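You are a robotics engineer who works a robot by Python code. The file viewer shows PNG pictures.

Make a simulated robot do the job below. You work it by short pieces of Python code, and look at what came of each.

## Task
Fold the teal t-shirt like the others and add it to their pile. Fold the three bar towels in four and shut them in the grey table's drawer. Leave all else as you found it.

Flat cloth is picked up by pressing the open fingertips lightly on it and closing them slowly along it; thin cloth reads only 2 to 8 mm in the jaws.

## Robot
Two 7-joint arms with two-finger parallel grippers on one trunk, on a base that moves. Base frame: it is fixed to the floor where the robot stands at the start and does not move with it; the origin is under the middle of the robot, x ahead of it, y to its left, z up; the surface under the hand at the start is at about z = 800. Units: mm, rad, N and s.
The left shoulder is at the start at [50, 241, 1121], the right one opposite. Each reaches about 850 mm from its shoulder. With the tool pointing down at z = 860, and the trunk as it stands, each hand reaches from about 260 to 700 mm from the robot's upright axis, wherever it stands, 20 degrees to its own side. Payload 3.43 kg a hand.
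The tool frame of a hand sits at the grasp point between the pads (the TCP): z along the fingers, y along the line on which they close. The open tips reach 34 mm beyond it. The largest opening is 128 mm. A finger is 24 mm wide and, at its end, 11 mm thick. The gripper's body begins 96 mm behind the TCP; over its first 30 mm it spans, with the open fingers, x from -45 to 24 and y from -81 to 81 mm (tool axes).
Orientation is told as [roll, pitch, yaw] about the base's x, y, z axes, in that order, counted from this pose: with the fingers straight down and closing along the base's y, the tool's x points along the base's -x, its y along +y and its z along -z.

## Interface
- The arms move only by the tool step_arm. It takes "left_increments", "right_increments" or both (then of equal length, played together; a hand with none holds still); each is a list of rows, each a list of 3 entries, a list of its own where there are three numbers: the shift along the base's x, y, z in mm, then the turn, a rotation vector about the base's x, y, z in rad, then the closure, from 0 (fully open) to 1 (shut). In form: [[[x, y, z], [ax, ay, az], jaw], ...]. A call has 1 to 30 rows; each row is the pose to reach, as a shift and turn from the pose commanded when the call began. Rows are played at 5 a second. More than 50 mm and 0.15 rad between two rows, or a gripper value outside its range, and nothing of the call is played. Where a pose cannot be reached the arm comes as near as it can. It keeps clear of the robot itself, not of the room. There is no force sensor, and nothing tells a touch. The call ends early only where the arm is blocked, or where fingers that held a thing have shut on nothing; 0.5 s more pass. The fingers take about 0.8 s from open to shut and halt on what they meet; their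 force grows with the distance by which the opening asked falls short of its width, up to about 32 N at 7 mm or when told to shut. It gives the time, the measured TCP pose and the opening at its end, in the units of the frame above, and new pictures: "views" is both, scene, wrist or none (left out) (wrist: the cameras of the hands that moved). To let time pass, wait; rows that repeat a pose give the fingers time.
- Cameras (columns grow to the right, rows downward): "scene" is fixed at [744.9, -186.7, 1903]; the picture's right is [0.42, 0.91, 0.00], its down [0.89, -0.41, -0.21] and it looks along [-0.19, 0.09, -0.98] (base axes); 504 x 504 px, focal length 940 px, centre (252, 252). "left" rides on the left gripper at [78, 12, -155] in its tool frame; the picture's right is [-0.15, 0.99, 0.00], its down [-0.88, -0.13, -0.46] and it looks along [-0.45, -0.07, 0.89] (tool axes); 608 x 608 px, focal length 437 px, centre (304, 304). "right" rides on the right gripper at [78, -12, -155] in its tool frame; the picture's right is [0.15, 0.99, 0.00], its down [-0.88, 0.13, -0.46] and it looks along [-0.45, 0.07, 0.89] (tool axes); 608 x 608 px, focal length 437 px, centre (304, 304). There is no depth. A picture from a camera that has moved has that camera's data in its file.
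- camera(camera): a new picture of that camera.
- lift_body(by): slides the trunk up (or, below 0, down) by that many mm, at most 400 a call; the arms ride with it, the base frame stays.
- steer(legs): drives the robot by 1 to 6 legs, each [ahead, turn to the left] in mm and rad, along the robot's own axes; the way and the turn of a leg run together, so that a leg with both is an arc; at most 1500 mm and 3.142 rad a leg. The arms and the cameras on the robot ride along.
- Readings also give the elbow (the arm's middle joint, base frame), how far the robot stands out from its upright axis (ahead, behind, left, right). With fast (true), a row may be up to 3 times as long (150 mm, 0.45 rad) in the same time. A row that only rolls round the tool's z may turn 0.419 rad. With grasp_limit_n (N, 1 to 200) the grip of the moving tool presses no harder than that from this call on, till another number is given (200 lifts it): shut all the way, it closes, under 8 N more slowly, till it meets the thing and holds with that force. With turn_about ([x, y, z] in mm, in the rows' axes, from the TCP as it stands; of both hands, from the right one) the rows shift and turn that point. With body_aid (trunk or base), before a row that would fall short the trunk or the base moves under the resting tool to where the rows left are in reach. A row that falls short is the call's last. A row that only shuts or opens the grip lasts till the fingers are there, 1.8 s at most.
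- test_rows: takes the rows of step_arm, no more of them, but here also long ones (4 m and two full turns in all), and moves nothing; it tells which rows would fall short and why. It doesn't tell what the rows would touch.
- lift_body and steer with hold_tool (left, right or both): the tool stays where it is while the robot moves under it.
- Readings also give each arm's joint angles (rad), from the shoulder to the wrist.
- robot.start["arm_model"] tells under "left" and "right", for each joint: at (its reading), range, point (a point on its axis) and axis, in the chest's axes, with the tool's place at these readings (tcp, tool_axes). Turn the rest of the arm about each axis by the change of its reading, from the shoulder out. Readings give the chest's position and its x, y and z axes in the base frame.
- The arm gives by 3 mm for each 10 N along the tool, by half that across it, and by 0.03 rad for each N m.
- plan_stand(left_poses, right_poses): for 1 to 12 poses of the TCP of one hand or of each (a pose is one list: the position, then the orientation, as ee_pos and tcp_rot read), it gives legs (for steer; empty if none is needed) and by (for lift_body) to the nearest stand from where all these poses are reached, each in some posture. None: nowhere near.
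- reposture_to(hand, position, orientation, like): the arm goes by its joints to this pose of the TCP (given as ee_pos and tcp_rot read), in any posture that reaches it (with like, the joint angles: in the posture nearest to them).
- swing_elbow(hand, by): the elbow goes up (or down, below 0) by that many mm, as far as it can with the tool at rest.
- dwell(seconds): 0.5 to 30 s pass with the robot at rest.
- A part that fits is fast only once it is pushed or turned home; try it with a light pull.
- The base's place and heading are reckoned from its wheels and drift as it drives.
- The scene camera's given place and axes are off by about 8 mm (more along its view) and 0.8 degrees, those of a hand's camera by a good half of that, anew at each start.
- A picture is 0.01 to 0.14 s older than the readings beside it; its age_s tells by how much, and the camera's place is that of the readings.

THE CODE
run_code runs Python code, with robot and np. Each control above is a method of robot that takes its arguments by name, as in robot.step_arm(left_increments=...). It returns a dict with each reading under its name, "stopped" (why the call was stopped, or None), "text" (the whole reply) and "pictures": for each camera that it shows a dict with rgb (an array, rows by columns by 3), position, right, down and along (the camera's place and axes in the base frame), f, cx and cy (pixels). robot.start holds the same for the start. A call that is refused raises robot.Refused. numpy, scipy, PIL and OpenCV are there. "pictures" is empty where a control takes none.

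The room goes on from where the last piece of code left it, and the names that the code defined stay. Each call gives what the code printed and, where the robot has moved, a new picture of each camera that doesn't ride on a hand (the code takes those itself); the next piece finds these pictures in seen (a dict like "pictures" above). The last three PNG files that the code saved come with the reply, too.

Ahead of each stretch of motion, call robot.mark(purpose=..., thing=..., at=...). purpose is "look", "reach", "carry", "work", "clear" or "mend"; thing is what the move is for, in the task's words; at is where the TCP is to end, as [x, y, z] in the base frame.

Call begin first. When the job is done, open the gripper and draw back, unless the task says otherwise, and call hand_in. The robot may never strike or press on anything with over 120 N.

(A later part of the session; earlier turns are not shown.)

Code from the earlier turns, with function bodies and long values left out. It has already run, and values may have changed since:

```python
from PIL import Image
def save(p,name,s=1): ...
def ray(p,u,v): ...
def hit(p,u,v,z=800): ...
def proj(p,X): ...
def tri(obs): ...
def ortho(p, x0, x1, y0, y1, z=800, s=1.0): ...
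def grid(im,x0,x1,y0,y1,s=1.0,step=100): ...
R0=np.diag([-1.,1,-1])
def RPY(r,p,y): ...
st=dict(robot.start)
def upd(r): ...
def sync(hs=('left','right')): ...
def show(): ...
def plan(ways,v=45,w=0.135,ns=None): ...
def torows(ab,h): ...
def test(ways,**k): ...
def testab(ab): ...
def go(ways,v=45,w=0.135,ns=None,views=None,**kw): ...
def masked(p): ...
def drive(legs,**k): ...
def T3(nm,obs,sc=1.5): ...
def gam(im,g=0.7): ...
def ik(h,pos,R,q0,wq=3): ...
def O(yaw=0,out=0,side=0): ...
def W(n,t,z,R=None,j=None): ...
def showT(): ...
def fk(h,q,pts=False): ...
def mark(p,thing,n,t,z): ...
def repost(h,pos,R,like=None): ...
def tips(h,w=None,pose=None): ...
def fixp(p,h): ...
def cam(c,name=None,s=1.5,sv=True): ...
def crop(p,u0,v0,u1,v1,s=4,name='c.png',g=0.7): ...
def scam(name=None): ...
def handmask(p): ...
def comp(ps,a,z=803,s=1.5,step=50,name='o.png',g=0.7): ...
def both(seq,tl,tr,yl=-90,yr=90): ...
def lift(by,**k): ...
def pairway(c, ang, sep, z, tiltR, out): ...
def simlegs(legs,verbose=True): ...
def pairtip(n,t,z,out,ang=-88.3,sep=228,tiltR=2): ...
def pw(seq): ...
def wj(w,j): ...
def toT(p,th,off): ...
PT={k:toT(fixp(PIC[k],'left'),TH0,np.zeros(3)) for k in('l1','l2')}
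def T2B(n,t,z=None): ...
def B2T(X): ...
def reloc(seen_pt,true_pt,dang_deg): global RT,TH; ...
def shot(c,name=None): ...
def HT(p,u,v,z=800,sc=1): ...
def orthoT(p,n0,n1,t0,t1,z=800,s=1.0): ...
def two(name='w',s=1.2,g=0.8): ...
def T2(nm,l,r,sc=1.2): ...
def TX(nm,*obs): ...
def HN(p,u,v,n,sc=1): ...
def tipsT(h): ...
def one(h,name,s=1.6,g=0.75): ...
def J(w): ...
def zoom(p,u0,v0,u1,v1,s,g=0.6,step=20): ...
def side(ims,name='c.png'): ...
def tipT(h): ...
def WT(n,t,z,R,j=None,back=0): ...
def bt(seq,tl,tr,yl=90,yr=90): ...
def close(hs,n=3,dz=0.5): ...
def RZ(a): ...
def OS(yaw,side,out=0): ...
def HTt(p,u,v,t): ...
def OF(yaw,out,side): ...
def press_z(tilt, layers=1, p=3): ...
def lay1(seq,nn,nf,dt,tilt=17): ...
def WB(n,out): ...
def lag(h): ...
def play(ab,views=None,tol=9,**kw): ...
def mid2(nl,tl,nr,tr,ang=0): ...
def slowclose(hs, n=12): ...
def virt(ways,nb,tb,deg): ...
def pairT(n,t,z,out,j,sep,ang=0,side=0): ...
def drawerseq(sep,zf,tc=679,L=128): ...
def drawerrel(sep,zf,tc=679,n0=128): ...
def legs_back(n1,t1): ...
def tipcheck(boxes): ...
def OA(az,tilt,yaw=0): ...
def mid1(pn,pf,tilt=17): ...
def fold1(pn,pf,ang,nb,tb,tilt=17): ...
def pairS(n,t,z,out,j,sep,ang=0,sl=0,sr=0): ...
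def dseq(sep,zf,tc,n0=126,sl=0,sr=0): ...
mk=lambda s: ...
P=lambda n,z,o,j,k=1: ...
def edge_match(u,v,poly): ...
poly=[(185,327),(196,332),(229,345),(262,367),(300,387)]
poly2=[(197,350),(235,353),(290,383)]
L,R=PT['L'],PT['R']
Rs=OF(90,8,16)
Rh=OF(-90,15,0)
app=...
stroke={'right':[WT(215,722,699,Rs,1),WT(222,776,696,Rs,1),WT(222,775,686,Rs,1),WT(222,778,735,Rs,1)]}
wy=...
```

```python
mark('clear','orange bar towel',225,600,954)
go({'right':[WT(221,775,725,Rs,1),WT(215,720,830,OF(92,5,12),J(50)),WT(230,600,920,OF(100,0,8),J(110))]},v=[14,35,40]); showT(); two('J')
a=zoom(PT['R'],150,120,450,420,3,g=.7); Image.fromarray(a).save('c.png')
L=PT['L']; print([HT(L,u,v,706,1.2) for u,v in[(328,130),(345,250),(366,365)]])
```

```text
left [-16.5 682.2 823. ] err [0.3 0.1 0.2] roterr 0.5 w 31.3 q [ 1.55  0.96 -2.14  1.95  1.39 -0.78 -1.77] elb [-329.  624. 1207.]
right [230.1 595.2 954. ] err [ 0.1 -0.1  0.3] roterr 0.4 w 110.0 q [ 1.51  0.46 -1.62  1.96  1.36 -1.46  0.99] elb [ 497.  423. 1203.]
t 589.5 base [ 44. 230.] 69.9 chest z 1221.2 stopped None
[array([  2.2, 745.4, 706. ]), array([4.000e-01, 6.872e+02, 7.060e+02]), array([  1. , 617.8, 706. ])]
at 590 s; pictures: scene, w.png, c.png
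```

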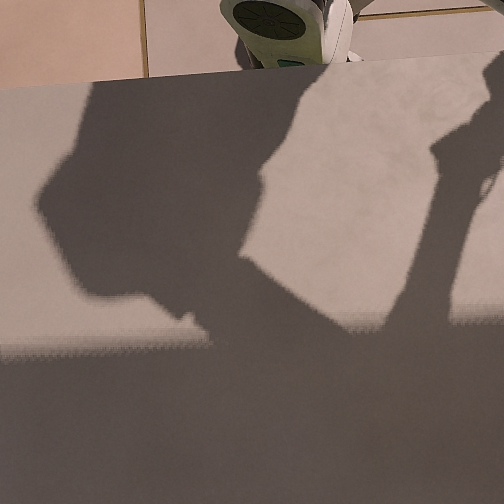

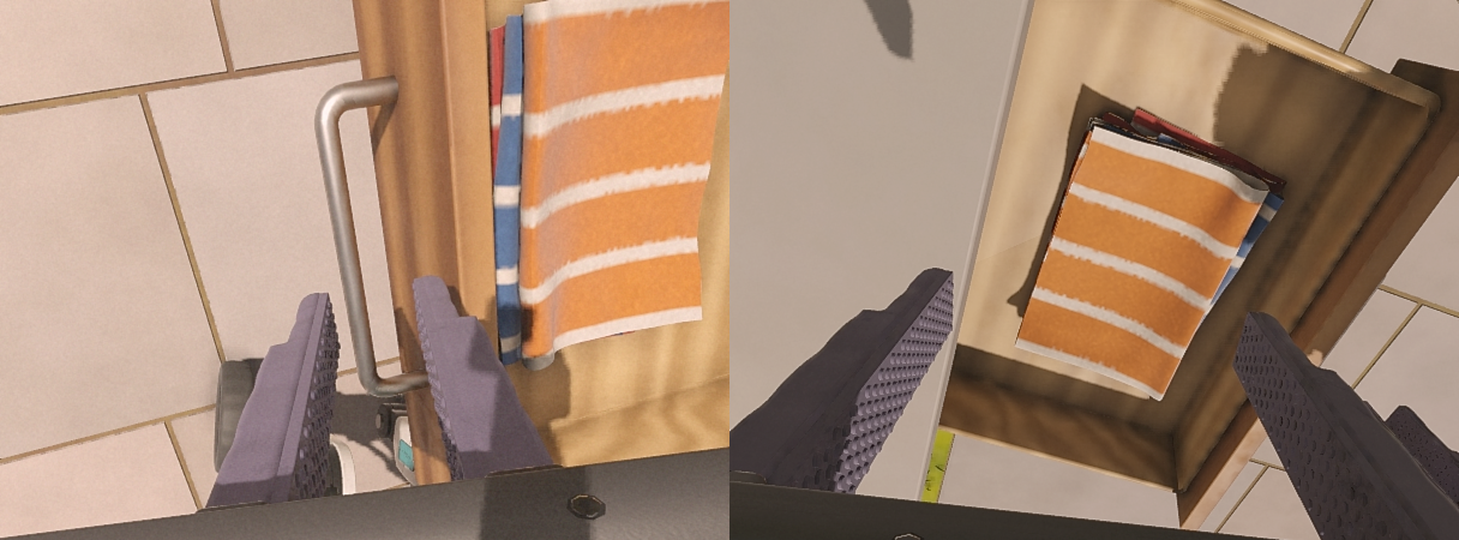

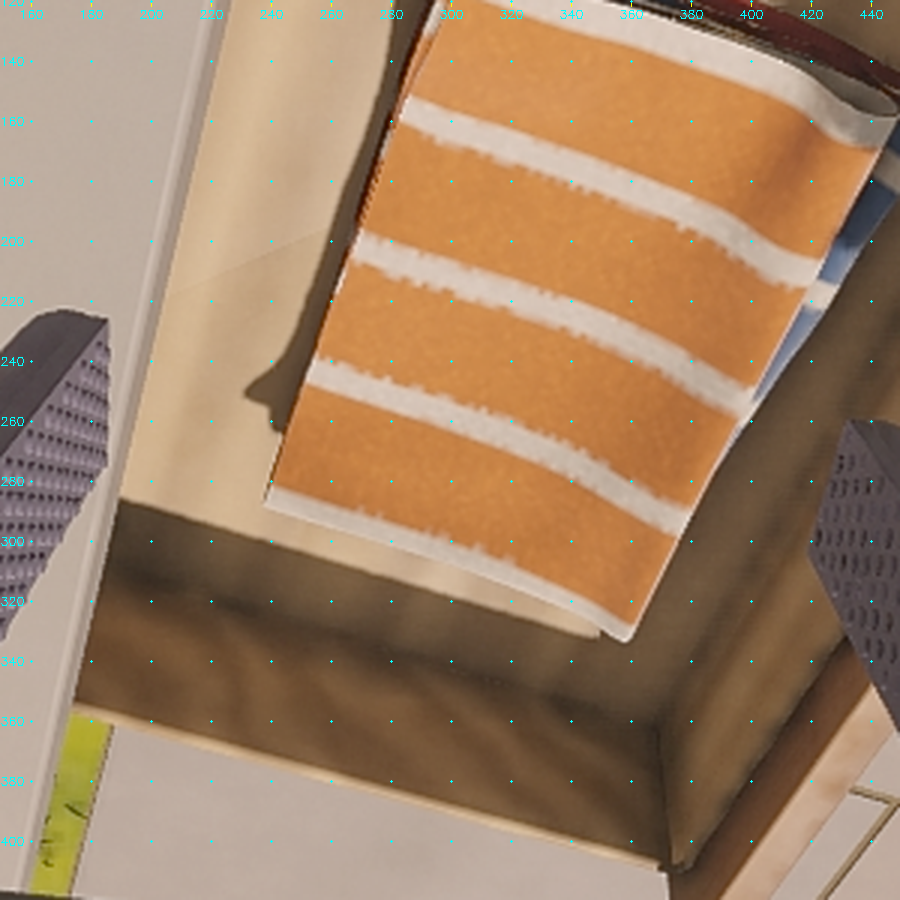

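```python
R=PT['R']; print('edge',[HT(R,u-729.6,v,800,1.2) for u,v in[(1026,5),(975,235),(920,490)]])
g=WB(1.5,15); g=(g[0],g[1],J(28))
rest=WT(370,440,990,OF(125,0,0),0)
wy={'left':[WT(-4,681,745,Rh,J(28)),g],'right':[WT(290,530,960,OF(112,0,4),0),rest]}
push=[WB(60,15),WB(200,19),WB(258,20),WB(276,20)]
r=test({'left':wy['left']+push,'right':wy['right']+[rest]*4},v=50)
if 'every row' in r['text']:
    mark('reach',"grey table's drawer",-3,680,723)
    go(wy,v=[35,30]); print(lag('left')); close(['left'],dz=0.3); showT(); two('J')
```

```text
edge [array([298.2, 517.1, 800. ]), array([299.4, 636.8, 800. ]), array([300.6, 875.8, 800. ])]
13 rows: every row is in reach
0.6564380224406275
left [ -2.1 679.9 723.6] err [ 0.9 -0.4 -0.1] roterr 0.4 w 11.8 q [ 1.32  0.78 -2.16  1.7   1.26 -0.59 -1.72] elb [-283.  639. 1153.]
right [ 370.3  440.1 1024.2] err [ 0.3 -0.   0.2] roterr 0.1 w 128.1 q [ 1.64  1.13 -1.48  2.39  1.7  -1.65  0.3 ] elb [ 594.  240. 1234.]
t 593.0 base [ 44. 230.] 69.9 chest z 1222.1 stopped None
at 593 s; pictures: scene, w.png
```

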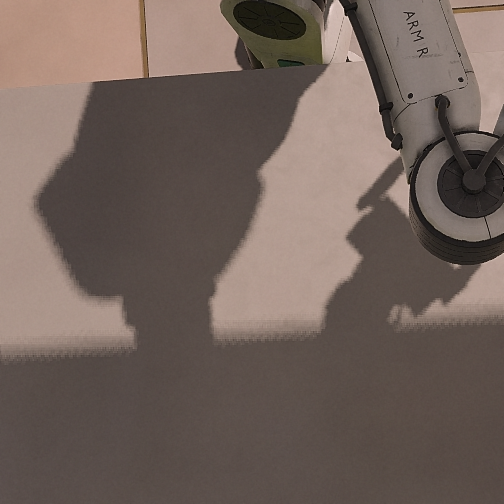

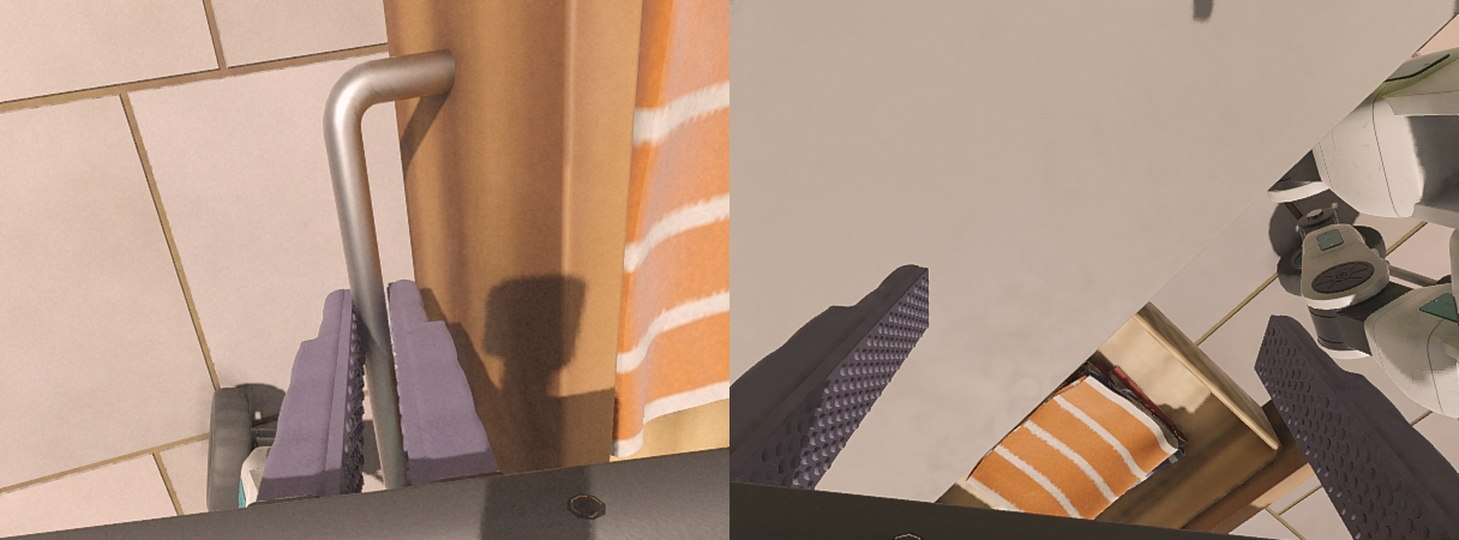

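```python
mark('work',"grey table's drawer",259,680,723)
def barn():
    p=np.array(st['left_ee_pos']); Rt=RPY(*st['left_tcp_rot']).as_matrix()@R0; return B2T(p+Rt[:,2]*18).round(1)
go({'left':[WB(20,15),WB(200,19),WB(245,20),WB(266,20)]},v=[10,22,15,8],tol=25); showT(); print(barn(),lag('left')); two('J')
```

```text
left [256.3 676.3 722.9] err [-4.6 -2.4 -0. ] roterr 1.2 w 11.8 q [ 1.19  0.08 -1.94  1.06  1.48 -0.72 -1.74] elb [ -74.  629. 1099.]
right [ 369.5  439.5 1024.6] err [-0.6 -0.3  0.6] roterr 0.1 w 128.1 q [ 1.64  1.13 -1.48  2.39  1.7  -1.65  0.3 ] elb [ 594.  241. 1233.]
t 596.8 base [ 44. 230.] 69.9 chest z 1221.6 stopped None
[262.1 676.1 705.9] 5.154308665416668
at 597 s; pictures: scene, w.png
```

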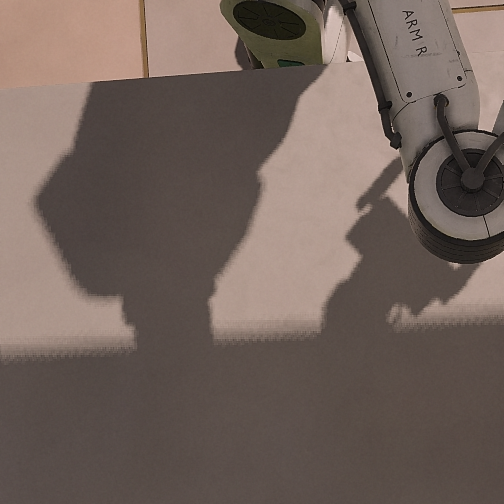

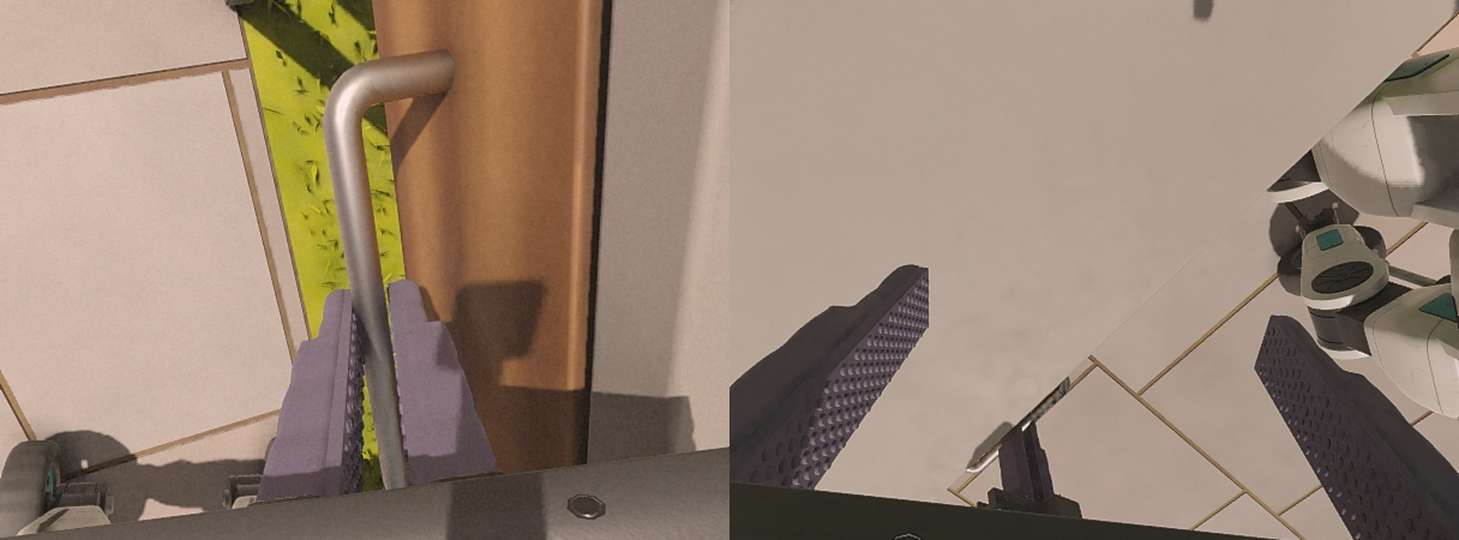

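```python
def WB2(n,out,t):
    R_=OF(-90,out,0); o=np.radians(out); return WT(n+16*np.sin(o),t,706-16*np.cos(o),R_,1)
go({'left':[WB2(273,20,676.5)]},v=4,tol=25); print(barn(),lag('left'),st['stopped'])
b1=barn()
if lag('left')<8.5:
    go({'left':[WB2(277,20,676.5)]},v=4,tol=25); print(barn(),lag('left'),st['stopped'])
showT(); two('J')
```

```text
[265.2 676.1 705.9] 7.518252385973972 None
[265.1 676.1 705.8] 11.391725161655106 None
left [259.5 676.2 722.9] err [-10.9   3.4  -0. ] roterr 1.7 w 11.8 q [ 1.18  0.06 -1.94  1.04  1.48 -0.74 -1.74] elb [ -68.  627. 1098.]
right [ 368.3  439.3 1025.1] err [-1.8 -0.1  1.1] roterr 0.1 w 128.1 q [ 1.64  1.13 -1.48  2.39  1.7  -1.65  0.3 ] elb [ 594.  241. 1233.]
t 597.9 base [ 44. 229.] 70.0 chest z 1221.7 stopped None
at 598 s; pictures: scene, w.png
```

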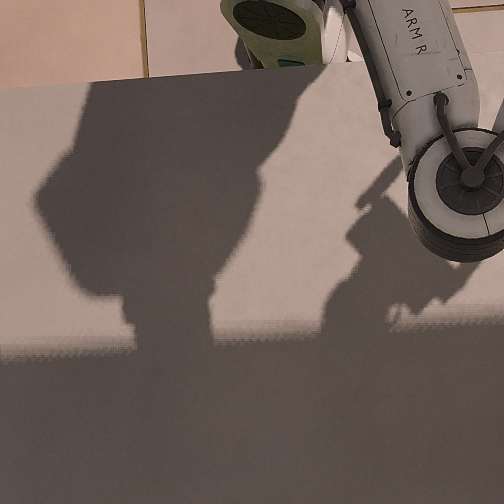

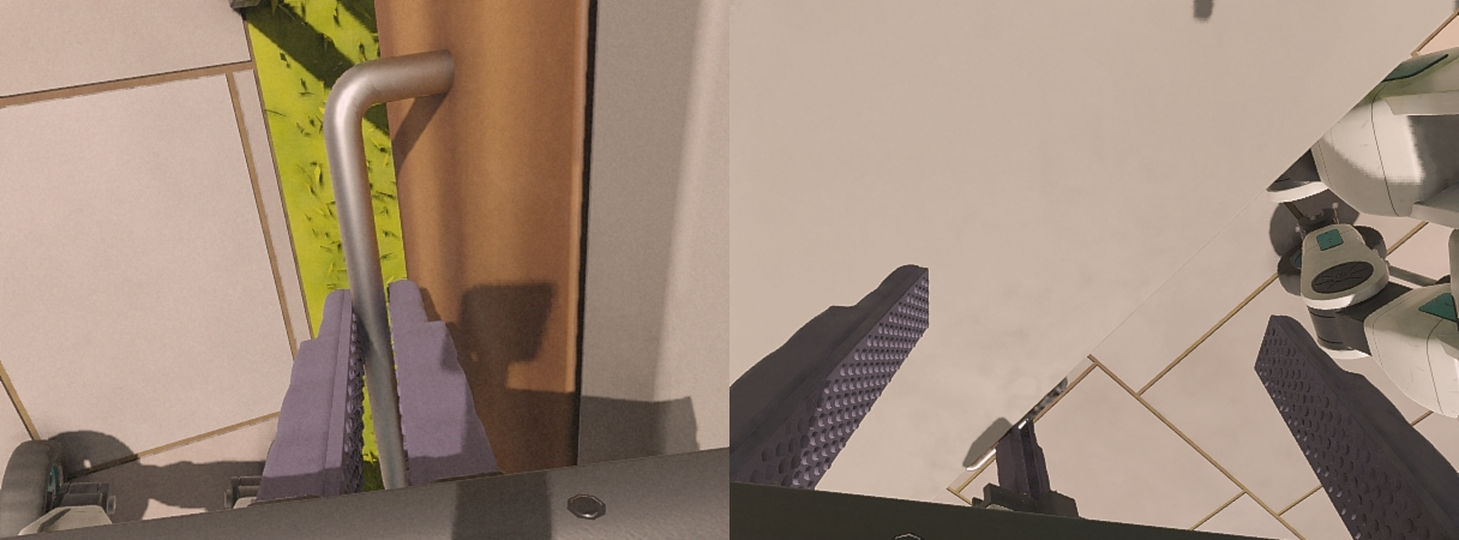

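```python
mark('clear',"grey table's drawer",140,650,994)
g=WB2(266,20,676.2)
go({'left':[g]},v=10,tol=25)
Rq=OF(-90,20,0); zt=(Rq.as_matrix()@R0)[:,2]
wy={'left':[(g[0],g[1],J(28)),(g[0]-zt*45,g[1],J(28)),(g[0]-zt*130,g[1],J(60)),WT(160,640,960,OF(-75,12,0),0)]}
go(wy,v=[10,18,35,40],ns=[2,0,0,0],tol=25); showT(); two('J')
```

```text
left [152.9 640.1 993.8] err [0.  0.1 0.5] roterr 0.1 w 127.9 q [ 1.8   0.48 -1.83  1.89  1.68 -1.16 -1.15] elb [-191.  664. 1283.]
right [ 370.1  440.1 1024.2] err [0.1 0.1 0.2] roterr 0.1 w 128.1 q [ 1.63  1.13 -1.49  2.39  1.69 -1.65  0.3 ] elb [ 594.  240. 1235.]
t 602.1 base [ 44. 232.] 69.8 chest z 1224.2 stopped None
at 602 s; pictures: scene, w.png
```

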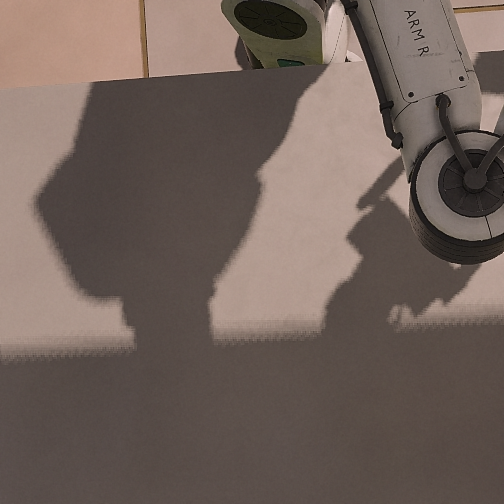

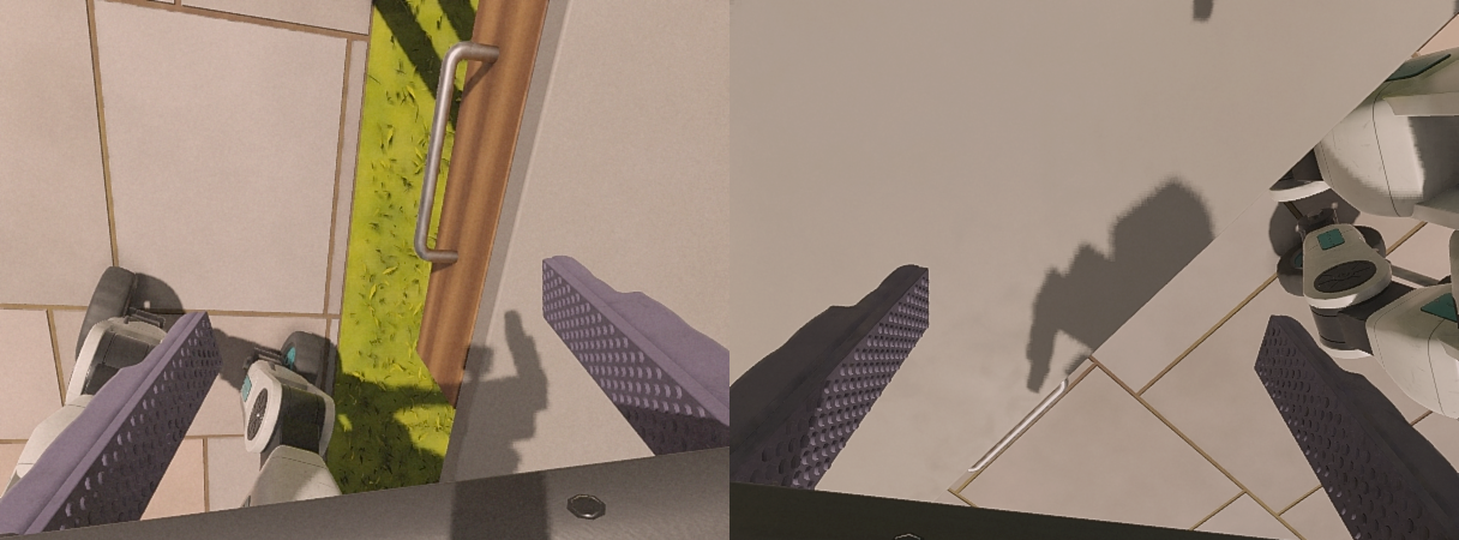

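Request:
hand_in()

```text
Handed in.
```

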